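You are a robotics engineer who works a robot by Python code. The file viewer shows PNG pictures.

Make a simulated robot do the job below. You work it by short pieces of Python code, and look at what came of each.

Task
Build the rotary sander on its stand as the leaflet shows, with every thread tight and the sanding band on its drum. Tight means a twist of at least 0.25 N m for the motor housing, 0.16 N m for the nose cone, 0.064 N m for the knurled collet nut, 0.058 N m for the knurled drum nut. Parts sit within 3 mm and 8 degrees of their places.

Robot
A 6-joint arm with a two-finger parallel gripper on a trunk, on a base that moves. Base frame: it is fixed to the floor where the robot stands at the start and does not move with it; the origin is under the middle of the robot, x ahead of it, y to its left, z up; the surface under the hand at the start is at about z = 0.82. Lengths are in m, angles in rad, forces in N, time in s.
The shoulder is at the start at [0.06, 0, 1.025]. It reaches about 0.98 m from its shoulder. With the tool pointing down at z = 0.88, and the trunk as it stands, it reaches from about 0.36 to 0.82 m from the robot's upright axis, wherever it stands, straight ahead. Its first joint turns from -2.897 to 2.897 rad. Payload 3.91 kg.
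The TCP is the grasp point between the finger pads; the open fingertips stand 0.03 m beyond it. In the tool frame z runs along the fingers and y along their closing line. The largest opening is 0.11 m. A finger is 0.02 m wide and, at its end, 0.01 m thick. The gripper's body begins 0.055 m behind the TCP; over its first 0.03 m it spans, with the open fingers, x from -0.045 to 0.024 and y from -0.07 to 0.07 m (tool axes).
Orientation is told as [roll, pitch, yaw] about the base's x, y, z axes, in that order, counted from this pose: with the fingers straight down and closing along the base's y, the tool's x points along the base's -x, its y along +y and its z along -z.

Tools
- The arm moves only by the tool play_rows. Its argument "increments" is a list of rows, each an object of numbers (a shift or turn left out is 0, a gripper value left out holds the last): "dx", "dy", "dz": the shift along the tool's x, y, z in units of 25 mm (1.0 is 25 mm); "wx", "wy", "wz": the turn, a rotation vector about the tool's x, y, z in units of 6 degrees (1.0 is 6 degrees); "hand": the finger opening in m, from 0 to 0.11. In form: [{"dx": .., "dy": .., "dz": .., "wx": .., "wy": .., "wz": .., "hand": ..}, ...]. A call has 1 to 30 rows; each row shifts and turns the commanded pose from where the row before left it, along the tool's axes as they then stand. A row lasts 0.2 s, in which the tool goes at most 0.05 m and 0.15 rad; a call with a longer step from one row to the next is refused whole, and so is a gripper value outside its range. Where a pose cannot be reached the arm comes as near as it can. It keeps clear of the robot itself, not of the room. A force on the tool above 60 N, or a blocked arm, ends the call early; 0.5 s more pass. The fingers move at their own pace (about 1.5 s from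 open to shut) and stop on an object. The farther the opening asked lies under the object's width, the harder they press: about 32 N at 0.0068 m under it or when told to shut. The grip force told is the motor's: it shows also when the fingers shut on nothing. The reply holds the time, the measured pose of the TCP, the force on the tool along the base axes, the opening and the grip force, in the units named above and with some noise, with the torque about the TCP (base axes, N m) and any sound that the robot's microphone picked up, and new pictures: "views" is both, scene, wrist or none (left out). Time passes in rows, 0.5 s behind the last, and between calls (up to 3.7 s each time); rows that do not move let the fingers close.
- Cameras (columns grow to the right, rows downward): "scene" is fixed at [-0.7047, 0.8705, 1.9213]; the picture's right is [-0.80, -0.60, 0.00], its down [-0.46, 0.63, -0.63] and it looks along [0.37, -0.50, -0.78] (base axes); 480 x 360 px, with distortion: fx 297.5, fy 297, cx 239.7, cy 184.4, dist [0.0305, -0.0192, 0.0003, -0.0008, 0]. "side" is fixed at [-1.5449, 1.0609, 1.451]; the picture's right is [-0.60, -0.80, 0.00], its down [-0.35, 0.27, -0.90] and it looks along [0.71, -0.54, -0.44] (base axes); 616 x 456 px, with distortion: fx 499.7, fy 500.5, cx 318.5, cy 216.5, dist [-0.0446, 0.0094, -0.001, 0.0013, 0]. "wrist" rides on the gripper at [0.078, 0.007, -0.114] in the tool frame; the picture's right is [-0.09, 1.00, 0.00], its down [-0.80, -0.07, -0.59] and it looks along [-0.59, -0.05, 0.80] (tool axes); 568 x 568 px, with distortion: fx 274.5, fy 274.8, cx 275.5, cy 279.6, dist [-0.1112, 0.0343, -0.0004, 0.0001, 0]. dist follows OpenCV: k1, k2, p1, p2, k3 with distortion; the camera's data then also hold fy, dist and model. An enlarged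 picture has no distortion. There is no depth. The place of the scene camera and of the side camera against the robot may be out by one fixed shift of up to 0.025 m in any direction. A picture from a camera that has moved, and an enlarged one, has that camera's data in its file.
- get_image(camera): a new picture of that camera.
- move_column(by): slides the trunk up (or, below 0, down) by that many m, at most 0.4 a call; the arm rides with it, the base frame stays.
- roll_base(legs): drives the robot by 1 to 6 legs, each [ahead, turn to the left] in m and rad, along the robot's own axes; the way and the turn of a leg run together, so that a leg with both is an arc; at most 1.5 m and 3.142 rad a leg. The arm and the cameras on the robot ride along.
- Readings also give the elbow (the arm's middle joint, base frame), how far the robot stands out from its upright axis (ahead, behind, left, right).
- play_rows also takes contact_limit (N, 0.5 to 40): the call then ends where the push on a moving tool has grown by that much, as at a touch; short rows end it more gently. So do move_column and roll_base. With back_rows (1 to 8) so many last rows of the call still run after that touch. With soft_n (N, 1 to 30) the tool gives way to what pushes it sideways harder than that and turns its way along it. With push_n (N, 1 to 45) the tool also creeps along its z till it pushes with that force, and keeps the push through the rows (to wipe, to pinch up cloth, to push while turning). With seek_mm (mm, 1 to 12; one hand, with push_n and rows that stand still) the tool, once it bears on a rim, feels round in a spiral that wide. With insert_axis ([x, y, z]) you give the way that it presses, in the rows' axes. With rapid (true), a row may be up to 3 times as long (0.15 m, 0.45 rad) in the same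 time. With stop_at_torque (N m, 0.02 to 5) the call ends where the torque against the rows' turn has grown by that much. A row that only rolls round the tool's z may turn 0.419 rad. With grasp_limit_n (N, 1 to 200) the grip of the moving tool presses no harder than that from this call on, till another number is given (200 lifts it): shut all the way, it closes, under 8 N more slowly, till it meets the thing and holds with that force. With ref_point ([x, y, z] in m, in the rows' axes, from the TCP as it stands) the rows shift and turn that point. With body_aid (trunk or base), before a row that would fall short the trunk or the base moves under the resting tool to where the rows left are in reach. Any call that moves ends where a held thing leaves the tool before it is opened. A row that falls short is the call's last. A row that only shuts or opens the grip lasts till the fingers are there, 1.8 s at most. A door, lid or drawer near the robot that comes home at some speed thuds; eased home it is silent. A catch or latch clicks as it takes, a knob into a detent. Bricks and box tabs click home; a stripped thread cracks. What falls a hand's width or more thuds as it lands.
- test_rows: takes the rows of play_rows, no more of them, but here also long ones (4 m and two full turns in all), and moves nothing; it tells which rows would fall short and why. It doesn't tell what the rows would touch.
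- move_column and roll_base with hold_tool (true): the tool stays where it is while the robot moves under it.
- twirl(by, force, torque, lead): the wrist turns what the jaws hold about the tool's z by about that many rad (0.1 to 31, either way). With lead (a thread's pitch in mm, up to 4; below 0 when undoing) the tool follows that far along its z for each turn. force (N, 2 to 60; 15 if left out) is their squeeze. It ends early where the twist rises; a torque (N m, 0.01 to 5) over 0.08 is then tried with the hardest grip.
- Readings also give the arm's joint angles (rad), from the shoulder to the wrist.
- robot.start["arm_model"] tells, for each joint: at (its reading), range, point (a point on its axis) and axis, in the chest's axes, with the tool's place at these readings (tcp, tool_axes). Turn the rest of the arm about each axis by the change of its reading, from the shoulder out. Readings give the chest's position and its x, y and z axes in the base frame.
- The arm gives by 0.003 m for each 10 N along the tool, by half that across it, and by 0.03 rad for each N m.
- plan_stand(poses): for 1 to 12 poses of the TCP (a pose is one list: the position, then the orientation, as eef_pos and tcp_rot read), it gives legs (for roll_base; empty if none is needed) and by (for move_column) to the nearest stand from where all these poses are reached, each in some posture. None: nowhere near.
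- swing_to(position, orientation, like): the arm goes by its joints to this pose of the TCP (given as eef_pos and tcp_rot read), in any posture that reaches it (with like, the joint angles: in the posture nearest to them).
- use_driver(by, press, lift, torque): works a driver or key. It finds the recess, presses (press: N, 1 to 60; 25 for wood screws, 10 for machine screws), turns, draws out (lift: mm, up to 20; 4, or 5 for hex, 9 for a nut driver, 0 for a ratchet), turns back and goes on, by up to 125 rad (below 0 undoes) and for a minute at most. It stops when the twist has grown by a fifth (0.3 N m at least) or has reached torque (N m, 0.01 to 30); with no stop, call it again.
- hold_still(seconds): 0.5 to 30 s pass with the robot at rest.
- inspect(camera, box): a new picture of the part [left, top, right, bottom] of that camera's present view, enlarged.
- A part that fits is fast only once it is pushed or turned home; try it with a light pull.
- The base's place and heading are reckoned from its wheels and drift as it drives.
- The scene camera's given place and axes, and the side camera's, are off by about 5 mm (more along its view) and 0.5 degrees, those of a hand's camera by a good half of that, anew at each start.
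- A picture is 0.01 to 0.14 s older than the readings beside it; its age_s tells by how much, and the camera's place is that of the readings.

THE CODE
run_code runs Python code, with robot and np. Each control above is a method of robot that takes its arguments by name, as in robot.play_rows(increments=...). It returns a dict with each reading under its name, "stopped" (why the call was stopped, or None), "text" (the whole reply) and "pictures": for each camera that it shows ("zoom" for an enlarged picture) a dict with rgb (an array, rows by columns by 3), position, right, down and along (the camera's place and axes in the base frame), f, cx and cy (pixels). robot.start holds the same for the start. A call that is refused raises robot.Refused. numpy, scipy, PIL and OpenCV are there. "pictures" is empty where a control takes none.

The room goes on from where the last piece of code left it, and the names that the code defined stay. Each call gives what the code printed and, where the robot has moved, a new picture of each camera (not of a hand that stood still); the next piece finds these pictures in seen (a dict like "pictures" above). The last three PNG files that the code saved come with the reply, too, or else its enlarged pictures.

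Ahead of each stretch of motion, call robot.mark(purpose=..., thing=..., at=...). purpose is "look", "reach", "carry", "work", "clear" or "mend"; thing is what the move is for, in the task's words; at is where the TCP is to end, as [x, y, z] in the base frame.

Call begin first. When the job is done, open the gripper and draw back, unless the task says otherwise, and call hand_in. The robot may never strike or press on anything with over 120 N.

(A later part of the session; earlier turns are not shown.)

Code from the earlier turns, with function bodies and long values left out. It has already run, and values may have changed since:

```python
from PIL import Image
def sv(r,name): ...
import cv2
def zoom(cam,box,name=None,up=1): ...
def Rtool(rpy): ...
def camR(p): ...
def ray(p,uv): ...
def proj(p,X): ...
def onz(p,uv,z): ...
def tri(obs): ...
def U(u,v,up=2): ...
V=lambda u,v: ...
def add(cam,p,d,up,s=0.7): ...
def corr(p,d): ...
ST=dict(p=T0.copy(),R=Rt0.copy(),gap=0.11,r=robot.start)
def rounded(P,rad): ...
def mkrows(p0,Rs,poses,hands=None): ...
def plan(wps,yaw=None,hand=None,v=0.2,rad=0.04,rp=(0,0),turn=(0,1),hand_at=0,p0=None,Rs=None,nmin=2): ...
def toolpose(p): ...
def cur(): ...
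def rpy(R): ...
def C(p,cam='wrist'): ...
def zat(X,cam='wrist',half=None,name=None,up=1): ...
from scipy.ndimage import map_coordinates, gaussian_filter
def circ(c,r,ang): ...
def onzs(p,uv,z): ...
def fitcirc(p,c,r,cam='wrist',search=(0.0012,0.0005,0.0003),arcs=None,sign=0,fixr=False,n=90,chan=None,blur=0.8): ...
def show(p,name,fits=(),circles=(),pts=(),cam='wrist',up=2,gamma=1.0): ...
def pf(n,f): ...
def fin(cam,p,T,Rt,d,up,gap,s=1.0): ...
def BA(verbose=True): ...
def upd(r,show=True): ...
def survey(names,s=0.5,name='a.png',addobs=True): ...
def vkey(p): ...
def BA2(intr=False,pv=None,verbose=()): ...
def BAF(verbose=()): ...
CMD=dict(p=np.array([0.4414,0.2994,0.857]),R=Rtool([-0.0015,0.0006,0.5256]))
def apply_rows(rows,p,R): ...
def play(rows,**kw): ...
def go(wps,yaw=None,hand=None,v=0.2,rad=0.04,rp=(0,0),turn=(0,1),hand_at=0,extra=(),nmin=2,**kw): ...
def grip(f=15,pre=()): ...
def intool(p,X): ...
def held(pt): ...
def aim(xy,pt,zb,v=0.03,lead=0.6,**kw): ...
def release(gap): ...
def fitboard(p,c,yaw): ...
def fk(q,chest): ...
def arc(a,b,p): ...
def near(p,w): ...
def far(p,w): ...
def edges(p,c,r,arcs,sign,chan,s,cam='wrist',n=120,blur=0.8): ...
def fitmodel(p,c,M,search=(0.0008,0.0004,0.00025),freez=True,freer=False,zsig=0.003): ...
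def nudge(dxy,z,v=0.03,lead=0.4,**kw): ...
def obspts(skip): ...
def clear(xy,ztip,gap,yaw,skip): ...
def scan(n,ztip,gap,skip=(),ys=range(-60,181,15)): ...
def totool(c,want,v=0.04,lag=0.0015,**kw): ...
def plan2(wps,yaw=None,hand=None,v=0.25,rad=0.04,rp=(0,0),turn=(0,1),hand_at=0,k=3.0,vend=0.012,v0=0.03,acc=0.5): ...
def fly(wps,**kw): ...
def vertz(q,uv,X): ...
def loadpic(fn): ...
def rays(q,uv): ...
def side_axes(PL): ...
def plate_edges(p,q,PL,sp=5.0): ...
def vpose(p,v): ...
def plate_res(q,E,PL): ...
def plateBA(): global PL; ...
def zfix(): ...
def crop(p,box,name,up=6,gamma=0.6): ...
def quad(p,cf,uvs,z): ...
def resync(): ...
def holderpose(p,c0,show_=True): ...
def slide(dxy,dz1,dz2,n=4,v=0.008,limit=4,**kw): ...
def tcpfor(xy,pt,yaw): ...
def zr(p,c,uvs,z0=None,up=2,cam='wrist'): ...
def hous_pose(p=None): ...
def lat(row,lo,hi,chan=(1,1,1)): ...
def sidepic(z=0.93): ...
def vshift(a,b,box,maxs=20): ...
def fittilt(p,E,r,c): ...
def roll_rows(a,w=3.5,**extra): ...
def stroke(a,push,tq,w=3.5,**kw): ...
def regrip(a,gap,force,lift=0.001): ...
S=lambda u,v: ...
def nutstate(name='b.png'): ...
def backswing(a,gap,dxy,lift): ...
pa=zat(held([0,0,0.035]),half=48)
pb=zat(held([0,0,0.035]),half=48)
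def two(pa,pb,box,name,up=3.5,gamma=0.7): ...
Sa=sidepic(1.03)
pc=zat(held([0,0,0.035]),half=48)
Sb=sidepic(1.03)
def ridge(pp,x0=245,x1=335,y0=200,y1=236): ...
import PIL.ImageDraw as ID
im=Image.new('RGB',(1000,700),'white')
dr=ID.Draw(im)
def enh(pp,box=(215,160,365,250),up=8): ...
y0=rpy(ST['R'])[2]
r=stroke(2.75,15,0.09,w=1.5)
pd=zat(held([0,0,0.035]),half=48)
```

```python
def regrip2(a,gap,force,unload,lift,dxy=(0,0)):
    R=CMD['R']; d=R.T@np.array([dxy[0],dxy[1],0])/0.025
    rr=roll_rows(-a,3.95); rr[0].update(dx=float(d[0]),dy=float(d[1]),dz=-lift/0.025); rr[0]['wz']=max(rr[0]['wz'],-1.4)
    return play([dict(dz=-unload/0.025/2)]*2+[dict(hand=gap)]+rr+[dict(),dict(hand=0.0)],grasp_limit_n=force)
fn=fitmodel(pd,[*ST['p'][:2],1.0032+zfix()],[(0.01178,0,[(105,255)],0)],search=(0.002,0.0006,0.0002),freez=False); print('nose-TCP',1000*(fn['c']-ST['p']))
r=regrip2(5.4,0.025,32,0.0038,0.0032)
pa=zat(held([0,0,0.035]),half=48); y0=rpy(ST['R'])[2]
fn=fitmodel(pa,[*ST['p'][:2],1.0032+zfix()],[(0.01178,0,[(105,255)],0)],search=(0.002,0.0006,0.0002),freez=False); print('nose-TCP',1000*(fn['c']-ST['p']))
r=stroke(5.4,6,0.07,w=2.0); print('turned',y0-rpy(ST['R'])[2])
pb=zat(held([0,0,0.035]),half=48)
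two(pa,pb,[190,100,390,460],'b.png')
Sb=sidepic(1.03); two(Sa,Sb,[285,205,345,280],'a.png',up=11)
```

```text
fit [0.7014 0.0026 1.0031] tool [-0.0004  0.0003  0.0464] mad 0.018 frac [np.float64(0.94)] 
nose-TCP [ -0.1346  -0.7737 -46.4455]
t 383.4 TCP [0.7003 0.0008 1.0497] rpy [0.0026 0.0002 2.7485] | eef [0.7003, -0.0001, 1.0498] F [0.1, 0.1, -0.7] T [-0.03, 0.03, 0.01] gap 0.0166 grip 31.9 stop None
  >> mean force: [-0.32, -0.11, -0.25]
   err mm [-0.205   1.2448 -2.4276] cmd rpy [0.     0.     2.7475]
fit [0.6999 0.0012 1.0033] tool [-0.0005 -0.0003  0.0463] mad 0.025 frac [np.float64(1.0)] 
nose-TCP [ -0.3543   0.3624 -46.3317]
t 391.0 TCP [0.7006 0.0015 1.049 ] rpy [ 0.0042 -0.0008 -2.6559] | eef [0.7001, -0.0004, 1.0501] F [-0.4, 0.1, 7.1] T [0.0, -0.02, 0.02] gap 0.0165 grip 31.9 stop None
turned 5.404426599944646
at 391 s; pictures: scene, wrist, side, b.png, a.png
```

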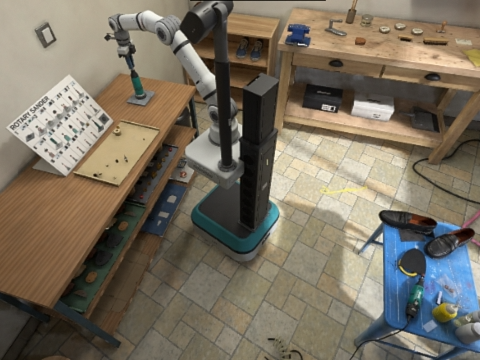

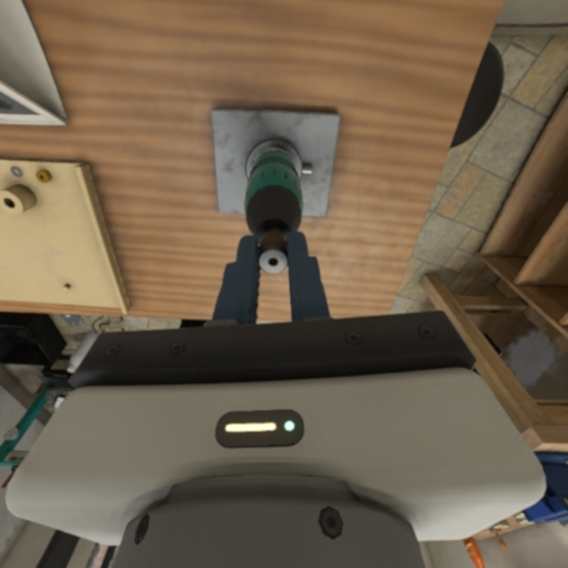

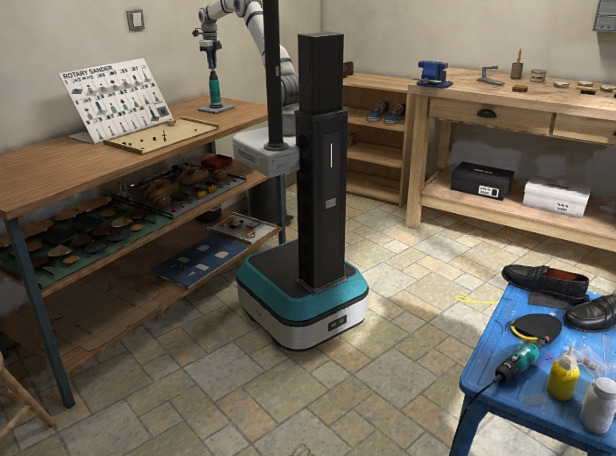

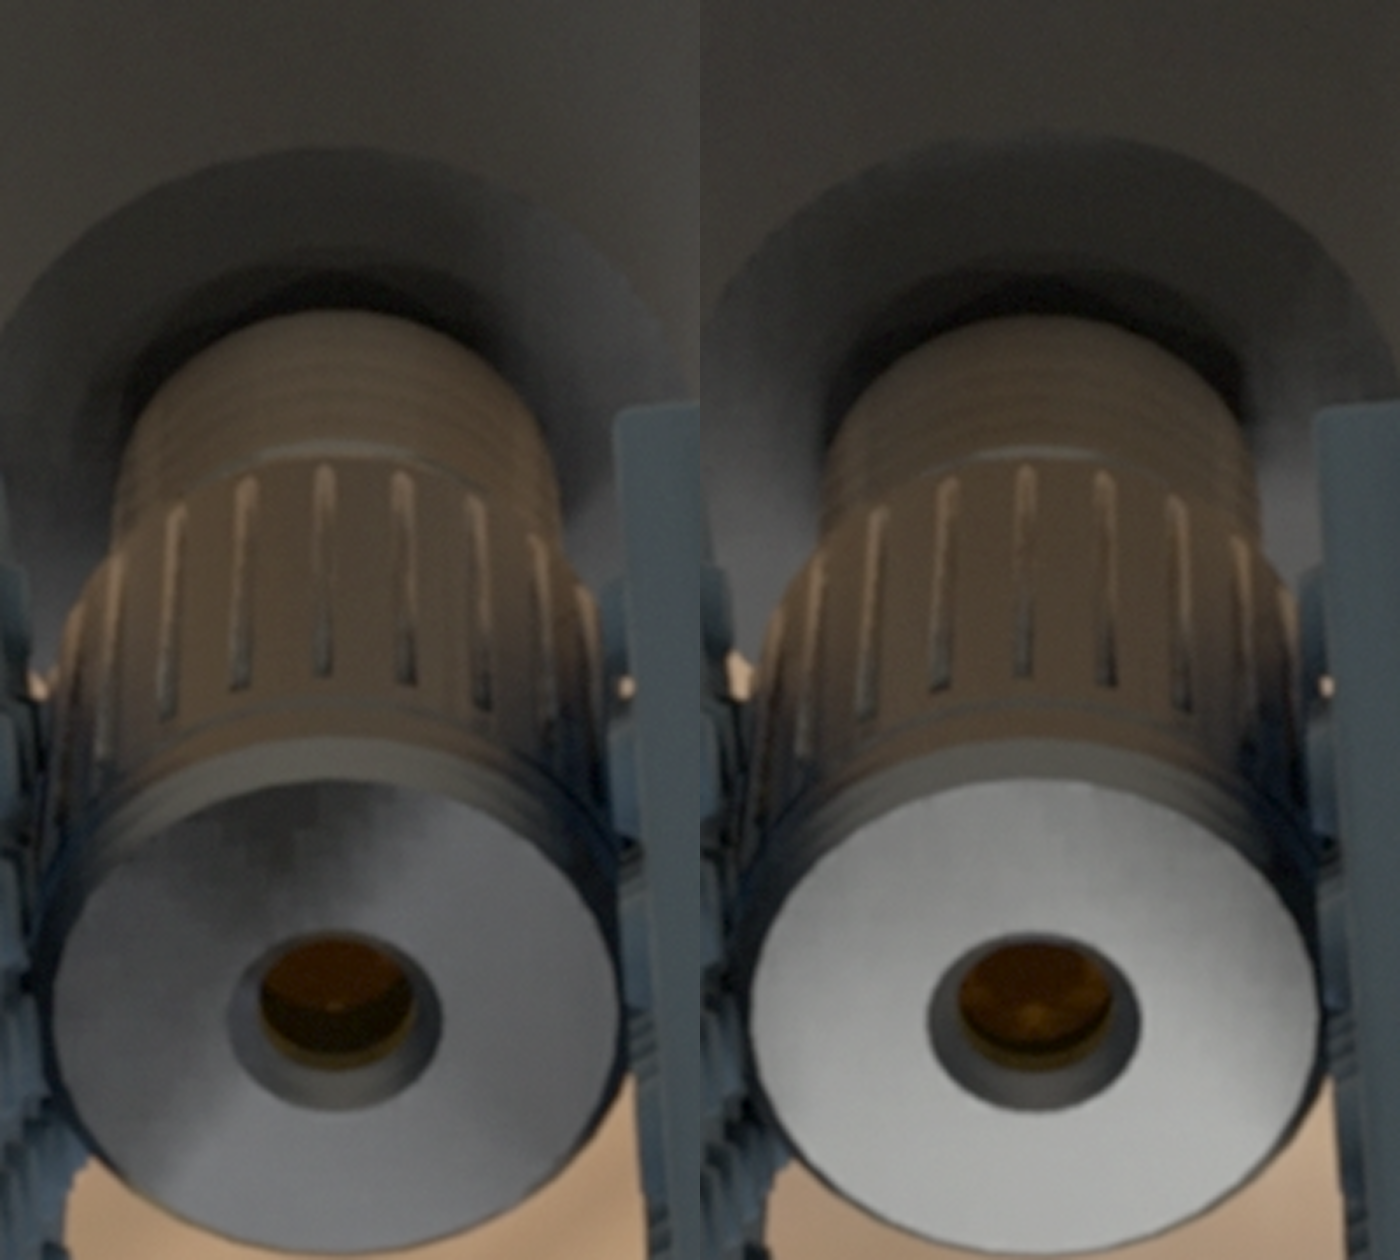

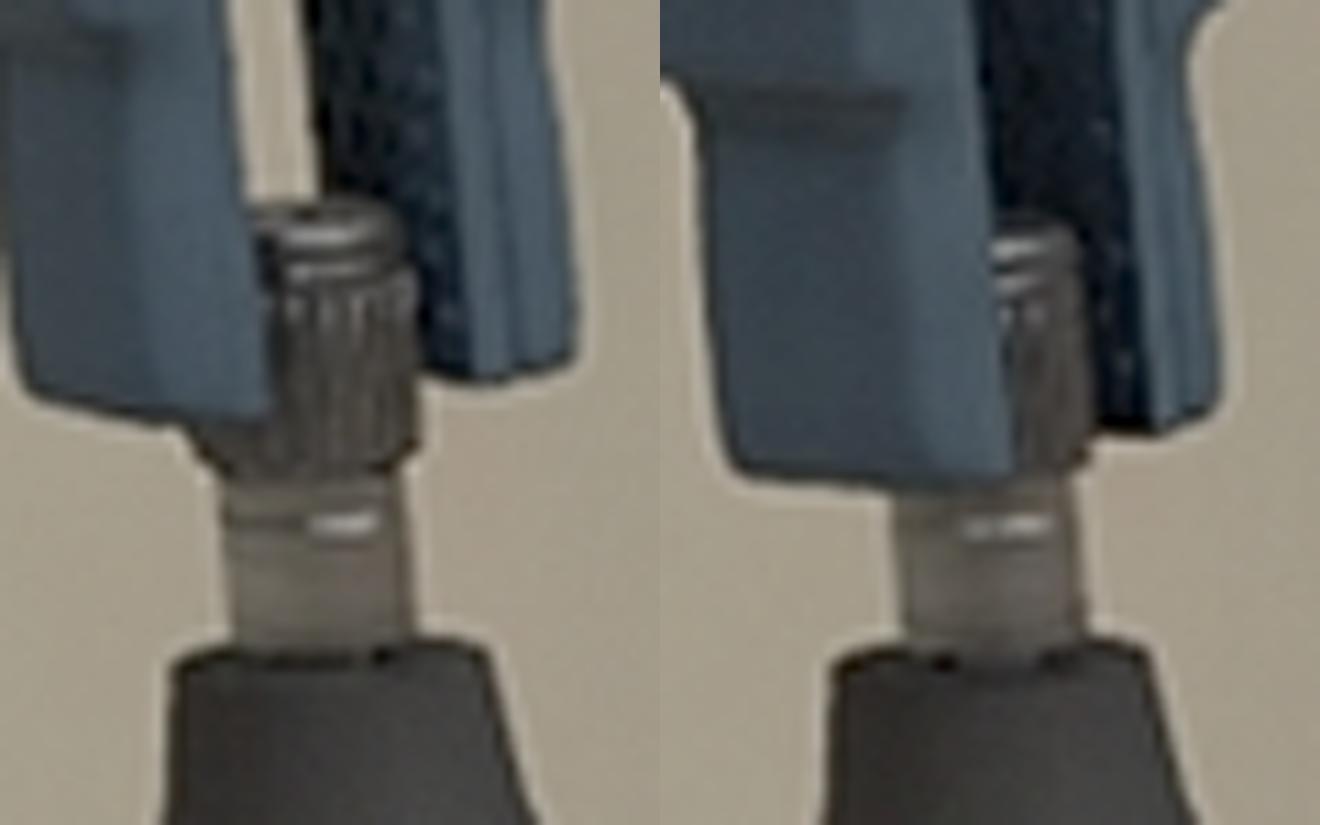

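```python
r=regrip2(3.24,0.025,32,0.0035,0.003)
def rd(n=30):
    v=[robot.get_image(camera='wrist') for _ in range(n)]
    return v
v=robot.get_image(camera='wrist'); print({k:v[k] for k in v if k not in('pictures','text')})
pa=zat(held([0,0,0.035]),half=48); y0=rpy(ST['R'])[2]
fn=fitmodel(pa,[*ST['p'][:2],1.0032+zfix()],[(0.01178,0,[(105,255)],0)],search=(0.002,0.0006,0.0002),freez=False); print('nose-TCP',1000*(fn['c']-ST['p']))
show(pa,'b.png',gamma=0.7,up=1.5)
```

```text
t 395.0 TCP [0.701  0.0011 1.0515] rpy [-0.0011  0.0007  0.5881] | eef [0.7001, -0.001, 1.053] F [0.4, -0.6, 0.4] T [-0.02, 0.03, 0.04] gap 0.0161 grip 32.3 stop None
  >> mean force: [-0.22, -0.11, 0.0]
   err mm [ 0.5181  1.4939 -2.2828] cmd rpy [0.     0.     0.5875]
{'stopped': None, 'taken': ''}
fit [0.7013 0.0018 1.0026] tool [-0.0006  0.0005  0.0488] mad 0.025 frac [np.float64(0.96)] 
nose-TCP [  0.2432   0.7237 -48.8262]
at 395 s; pictures: scene, wrist, side, b.png
```

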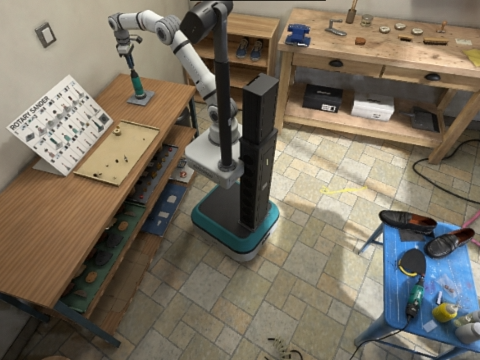

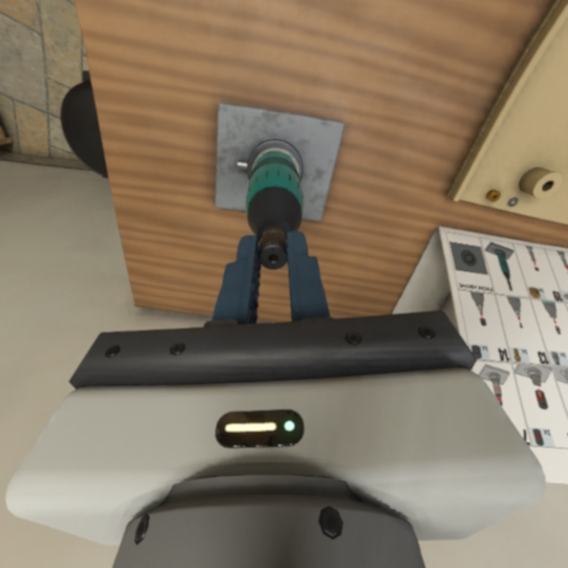

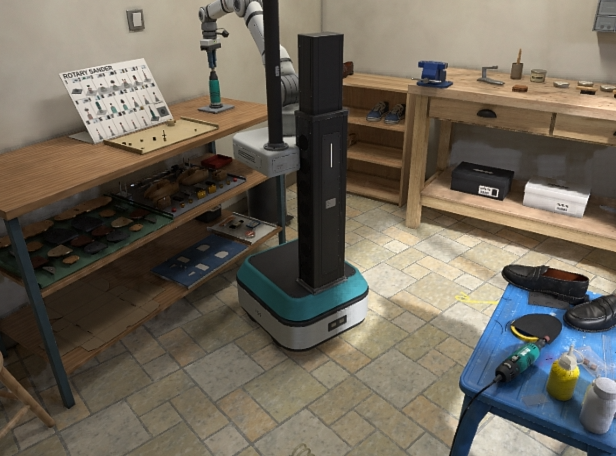

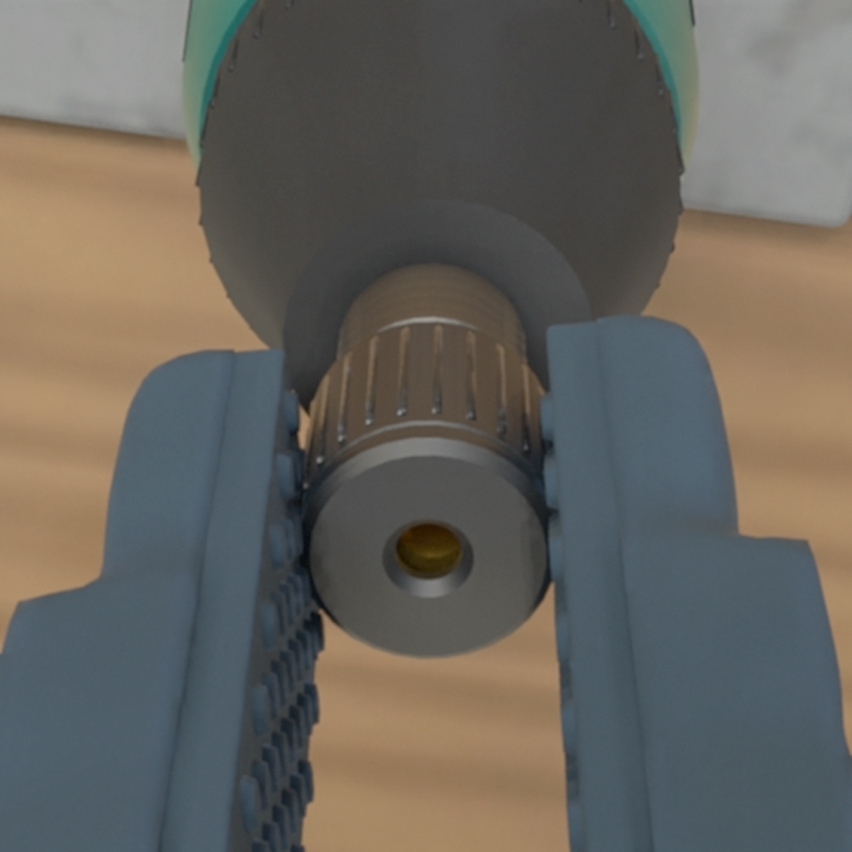

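```python
print(CMD, cur if not isinstance(cur,dict) else {k:cur[k] for k in cur if k not in ('text','pictures')})
r=robot.get_image(camera='scene')
from PIL import Image
Image.fromarray(r['pictures']['scene']['rgb']).resize((960,720)).save('scene.png')
r=robot.get_image(camera='side')
Image.fromarray(r['pictures']['side']['rgb']).resize((1232,912)).save('side.png')
r=robot.get_image(camera='wrist')
Image.fromarray(r['pictures']['wrist']['rgb']).resize((1136,1136)).save('wrist.png')
import os
print(sorted(os.listdir('.'))[:200])
```

```text
{'p': array([ 0.7005, -0.0004,  1.0537]), 'R': array([[-0.8323, -0.5543,  0.    ],
       [-0.5543,  0.8323,  0.    ],
       [ 0.    ,  0.    , -1.    ]])} <function cur at 0x7fd0f0ffa7a0>
['.link', '.mark', '.new', '.shown', 'a.png', 'b.png', 'c.png', 'now.json', 'pics', 'printed.txt', 'scene.png', 'side.png', 'wrist.png']
at 395 s; pictures: scene.png, side.png, wrist.png
```

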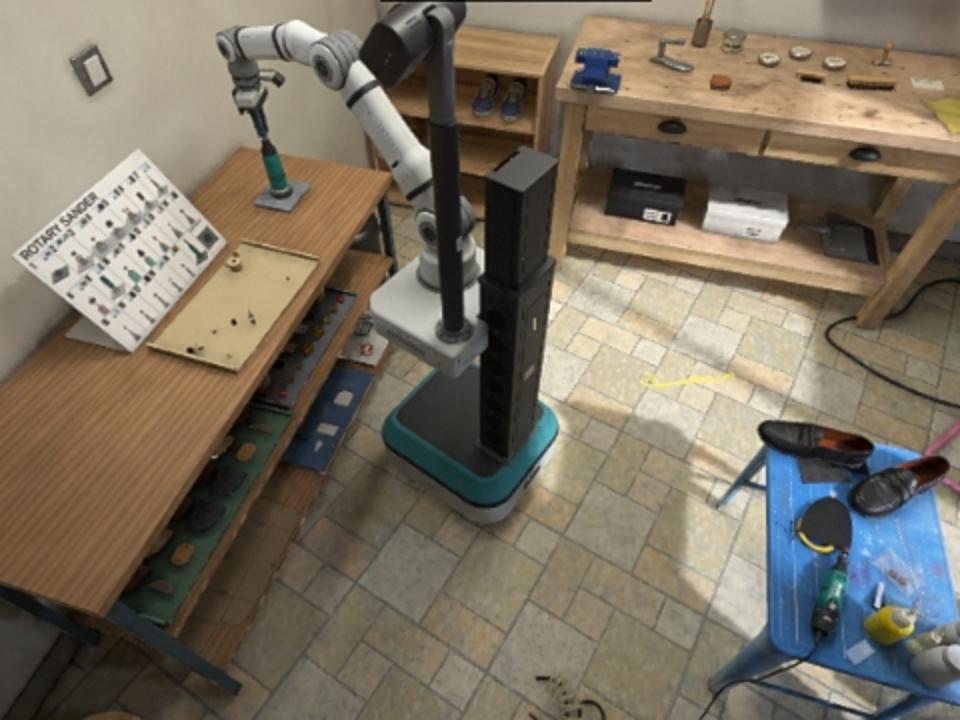

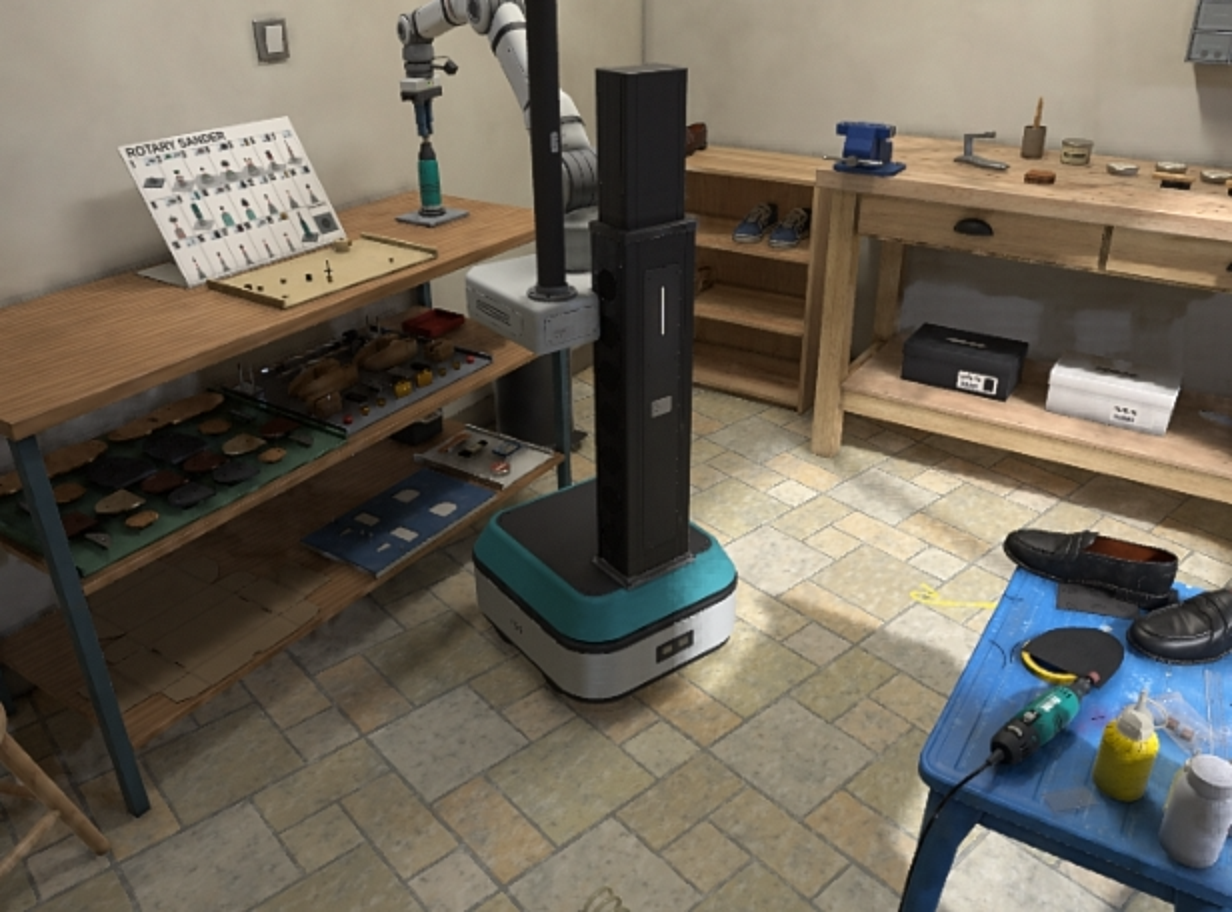

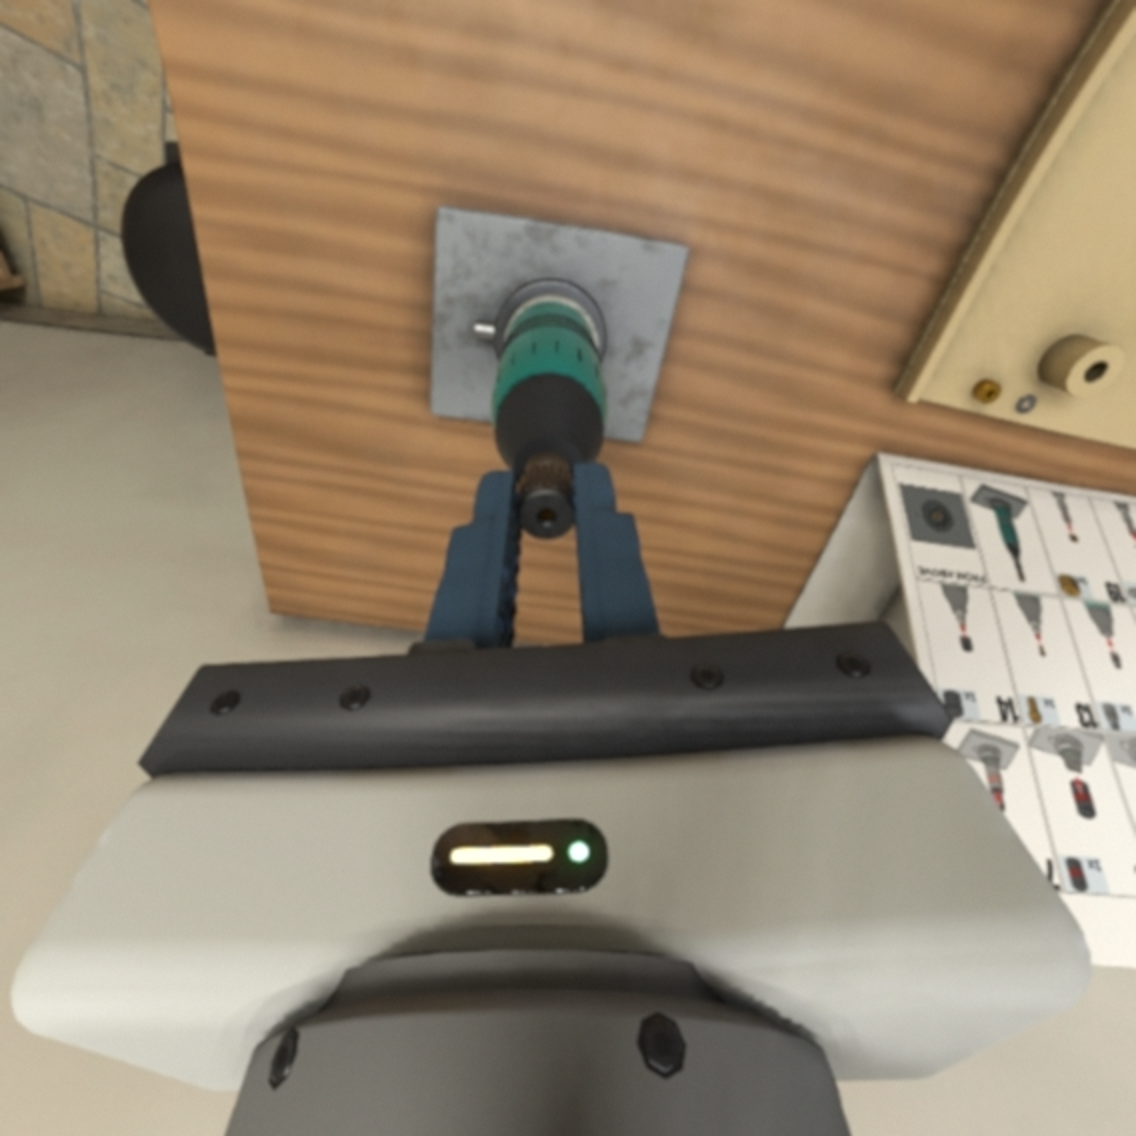

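```python
p=zoom('side',[55,55,115,100],'a.png',2)
p=zoom('side',[105,52,175,104],'b.png',2)
p=zoom('side',[75,95,175,150],'c.png',2)
print(os.listdir('pics')[:20],len(os.listdir('pics')))
```

```text
['485_wrist.png', '011_zoom.png', '171_side.png', '106_zoom.png', '001_scene.png', '122_zoom.png', '366_zoom.png', '103_wrist.json', '298_zoom.json', '404_zoom.png', '257_scene.png', '154_wrist.png', '176_zoom.json', '050_zoom.json', '277_zoom.json', '336_scene.png', '107_side.json', '316_zoom.json', '257_wrist.png', '291_scene.json'] 1386
at 395 s; pictures: a.png, b.png, c.png
```

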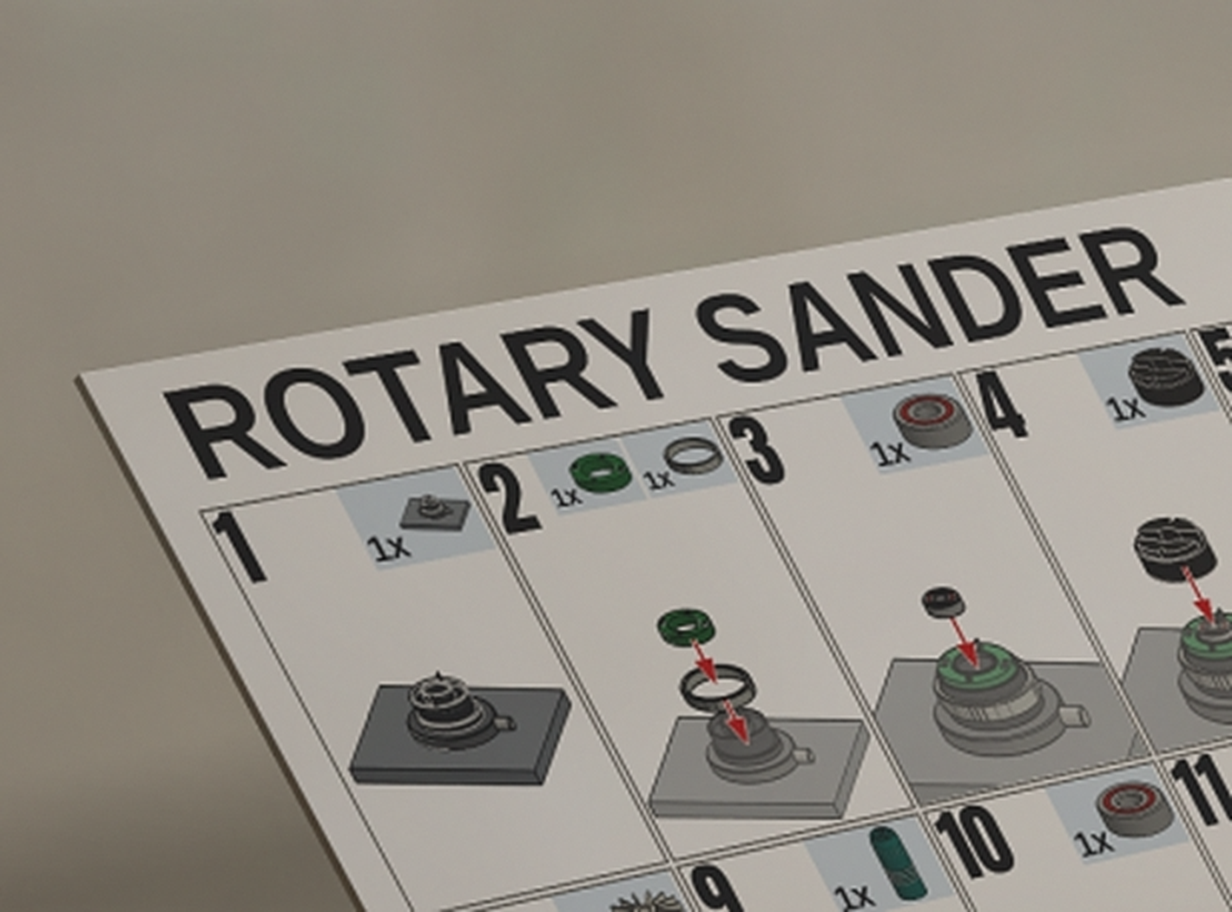

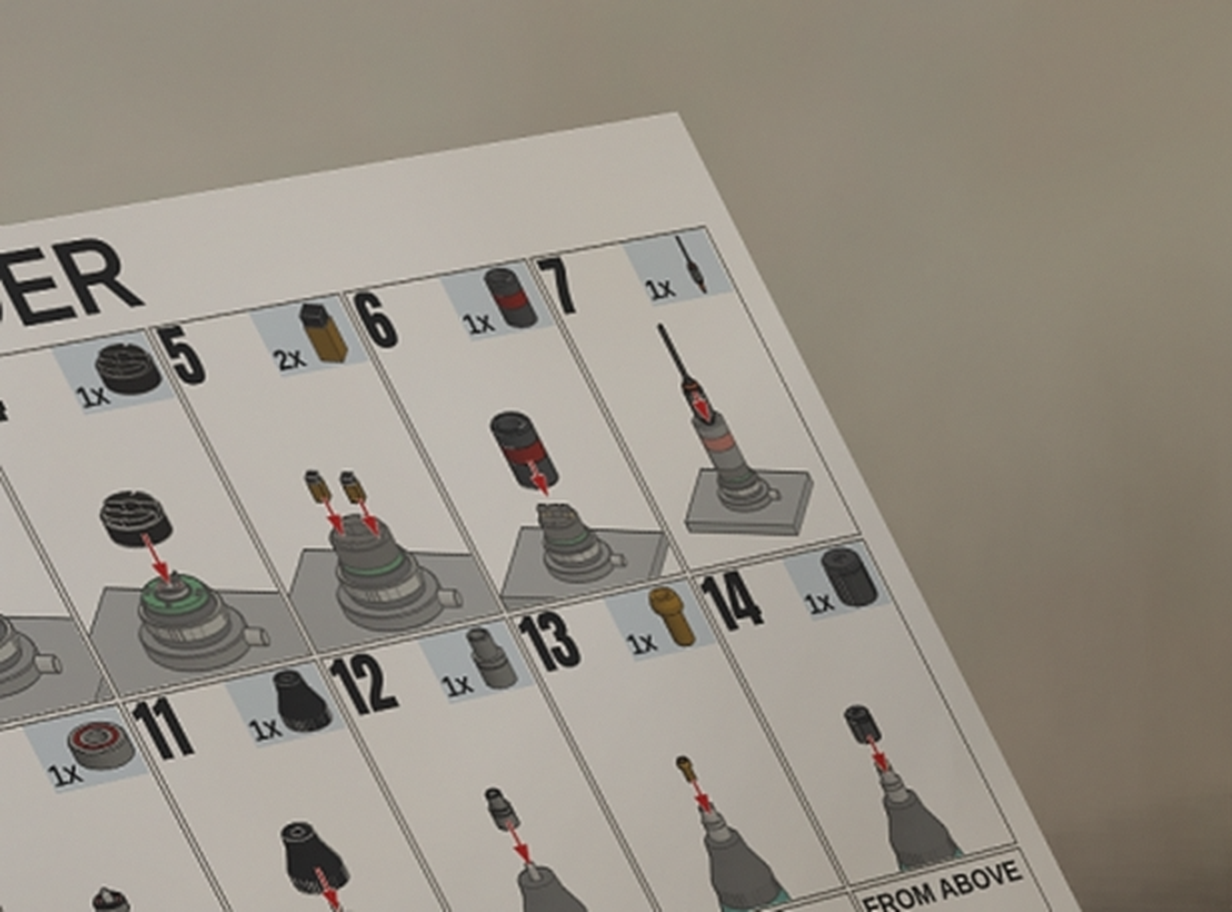

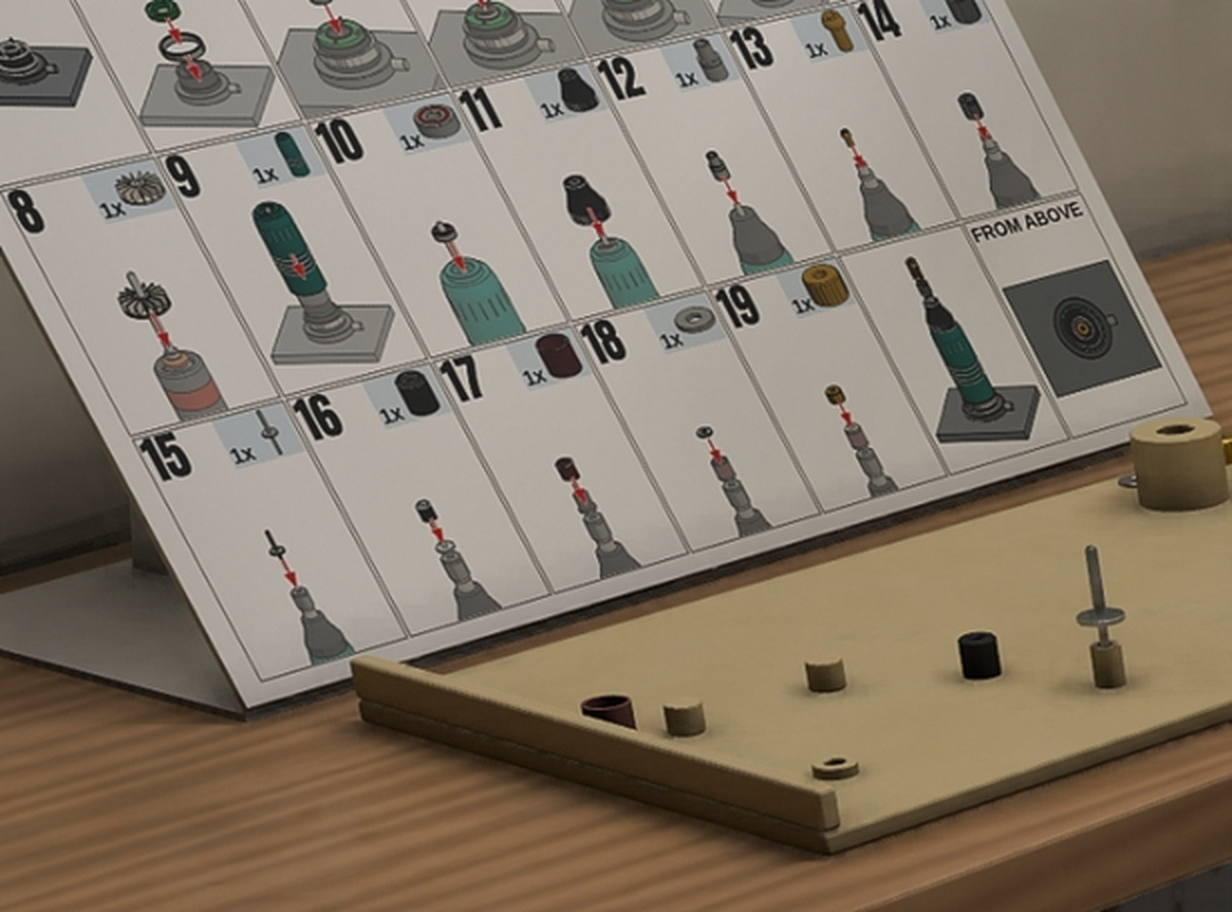

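```python
robot.mark(purpose='work',thing='knurled collet nut',at=[0.7008,0.0016,1.050])
z_before=ST['p'][2]
rows=[dict()]*4+[dict(wz=0.3)]+[dict(wz=0.6)]*10
r=robot.play_rows(increments=rows,push_n=20,stop_at_torque=0.085,views='wrist'); upd(r)
print(r['text'])
a=sum(x.get('wz',0) for x in rows)*np.radians(6)
y=y0-a if not r['stopped'] else r['tcp_rot'][2]
CMD['R']=Rtool([0,0,y]); print(y0,y,z_before,ST['p'][2])
```

```text
t 400.4 TCP [0.6999 0.0001 1.0428] rpy [-0.0062 -0.0074 -0.0731] | eef [0.6993, 0.0009, 1.0439] F [1.8, 0.7, 19.1] T [0.06, -0.04, 0.02] gap 0.0155 grip 32.2 stop None
time: 400.4
eef_pos: [0.6993, 0.0009, 1.0439]
tcp_rot: [-0.006, -0.007, -0.073]
wrist_force: [1.8, 0.7, 19.1]
ft_torque: [0.06, -0.04, 0.02]
finger_gap: 0.0155
grip_force: 32.2
joint angles: [-0.002, 0.654, 0.0, 1.21, -0.005, 1.272, 0.075]
elbow: [0.3351, -0.0025, 1.3191]
joints allow a turn about the tool's z of: [2.793, -2.967]
trunk travel left (down, up): [-0.45, 0.16]
robot x, y, heading: [0.0005, -0.0013, 0.003]
stands out: [0.744, 0.26, 0.263, 0.263]
chest position: [-0.0018, -0.0009, 1.0248]
chest axes: [[1.0, 0.0, 0.0013], [0.0, 1.0, -0.0001], [-0.0013, 0.0001, 1.0]]
0.5880730075867973 -0.07166144966705934 1.0514524097277165 1.0428255622092144
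at 400 s; pictures: scene, wrist, side
```

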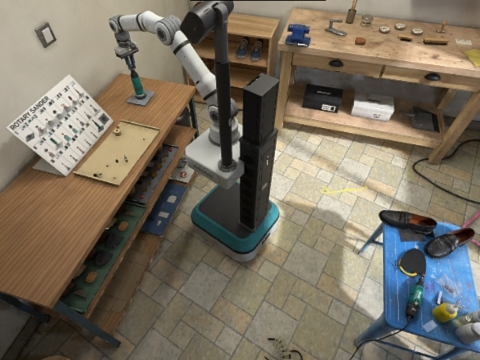

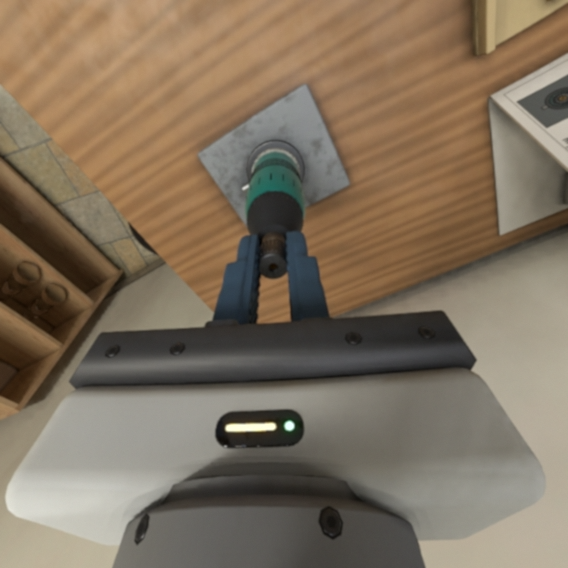

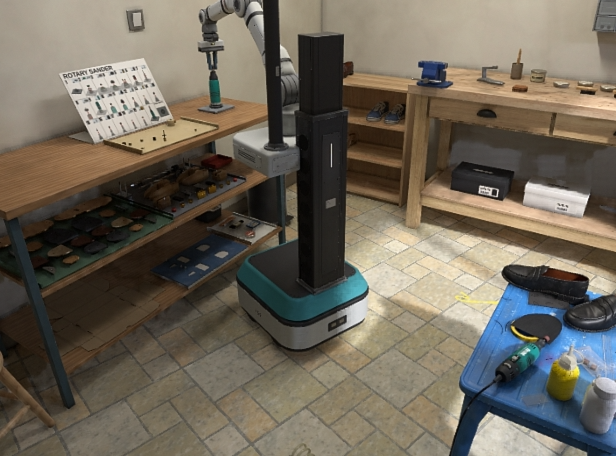

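```python
pb=zat(np.array([0.7008,0.0016,1.022]),'wrist',half=47)
Image.fromarray(np.hstack([pa['rgb'],pb['rgb']])).save('a.png')
ps=zat(np.array([0.7008,0.0016,1.012]),'side',half=30,name='b.png',up=2)
print(pa['f'],pb['f'],pa['rgb'].shape)
```

```text
1602.4 1640.7 (568, 568, 3)
at 400 s; pictures: a.png, b.png
```

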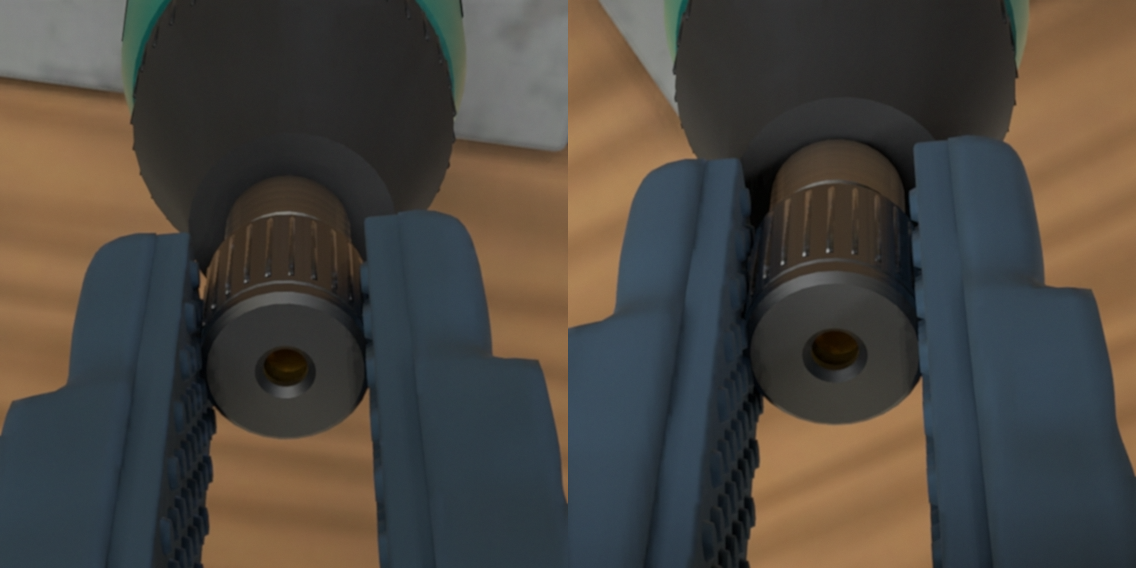

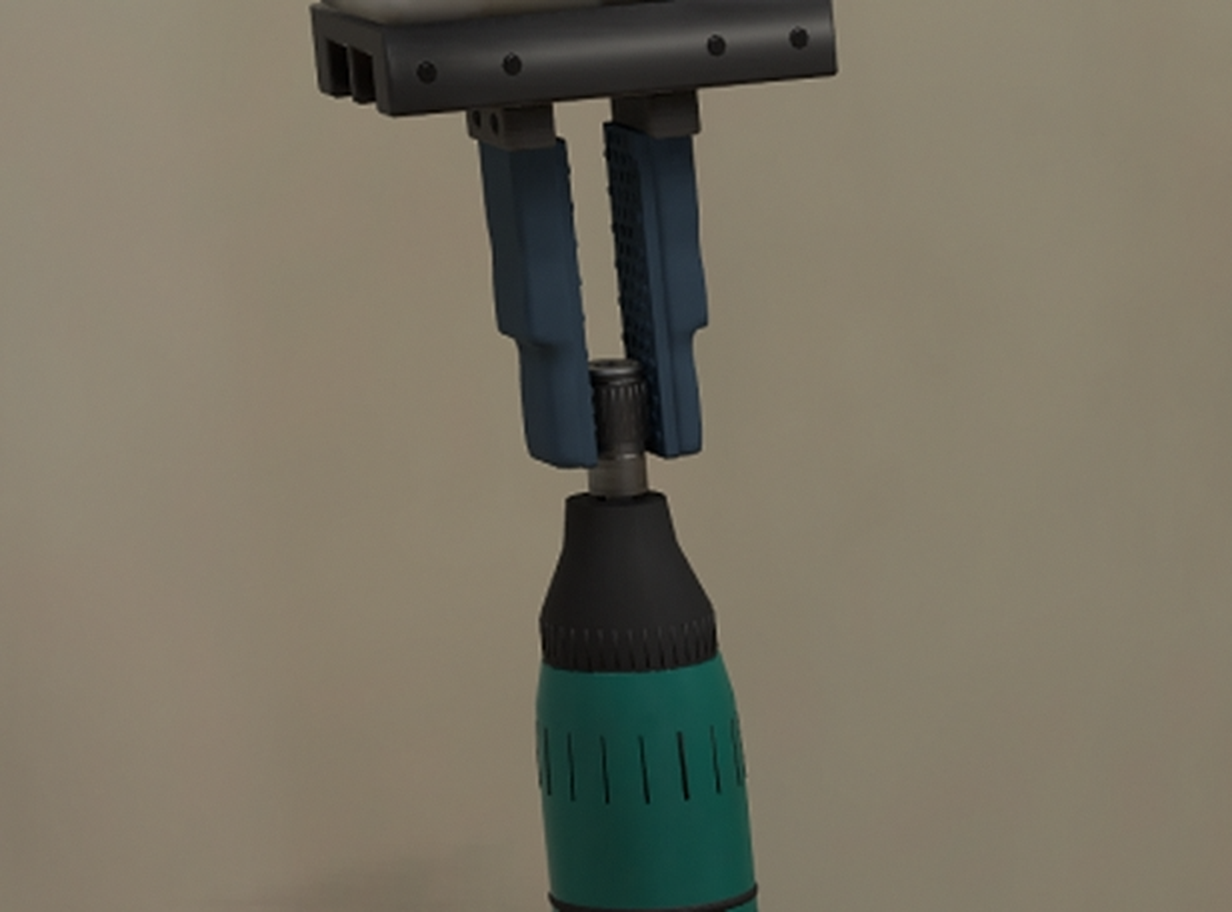

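```python
def unwrap(p,c,r,z0,z1,a0,a1,da=0.25,dz=0.00005,cam='wrist'):
    q=C(p,cam); A=np.radians(np.arange(a0,a1,da)); Z=np.arange(z1,z0,-dz)
    X=np.stack([c[0]+r*np.cos(A)[None]+0*Z[:,None],c[1]+r*np.sin(A)[None]+0*Z[:,None],Z[:,None]+0*A[None]],-1)
    uv=proj(q,X).astype(np.float32); return cv2.remap(p['rgb'],uv[...,0],uv[...,1],cv2.INTER_CUBIC),np.degrees(A),Z
outs=[];prof=[]
for p in (pa,pb):
    q=C(p)
    X0=onz(q,(286,371) if p is pa else (267,354),1.0345)
    f1=fitmodel(p,X0,[(0.002975,0,None,1),(0.0077,0,[(-60,60)],0)],search=(0.001,0.0004,0.0002),freez=False)
    c=f1['c']; az=np.degrees(np.arctan2(*(q['position'][:2]-c[:2])[::-1])); print('camera azimuth',az)
    u,A,Z=unwrap(p,c,0.0085,1.0150,1.0350,az-60,az+60)
    u2,A2,Z2=unwrap(p,c,0.0070,1.003,1.0130,az-60,az+60)
    outs.append(np.vstack([u,u2]))
    g=u[(Z<1.029)&(Z>1.022)].astype(float).mean((0,2)); g=gaussian_filter(g,1.5)-gaussian_filter(g,20)
    from scipy.signal import find_peaks
    pk=find_peaks(g,height=3)[0]; print('ridges abs',A[pk].round(1),'rel cam',(A[pk]-az).round(1))
Image.fromarray((255*(np.hstack(outs)/255.)**0.6).astype(np.uint8)).save('a.png')
```

```text
fit [0.7006 0.0008 1.0345] tool [0.0005 0.     0.017 ] mad 0.019 frac [np.float64(0.7), np.float64(0.57)] 
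camera azimuth -152.4755862154968
ridges abs [-203.  -187.5 -172.7 -138.7 -124.  -109.   -94. ] rel cam [-50.5 -35.  -20.2  13.8  28.5  43.5  58.5]
fit [0.6998 0.     1.0345] tool [0.0002 0.     0.0083] mad 0.019 frac [np.float64(0.84), np.float64(0.57)] 
camera azimuth 169.31858285706107
ridges abs [127.6 143.1 175.1 190.1 205.1 220.1] rel cam [-41.7 -26.2   5.8  20.8  35.8  50.8]
at 400 s; pictures: a.png
```

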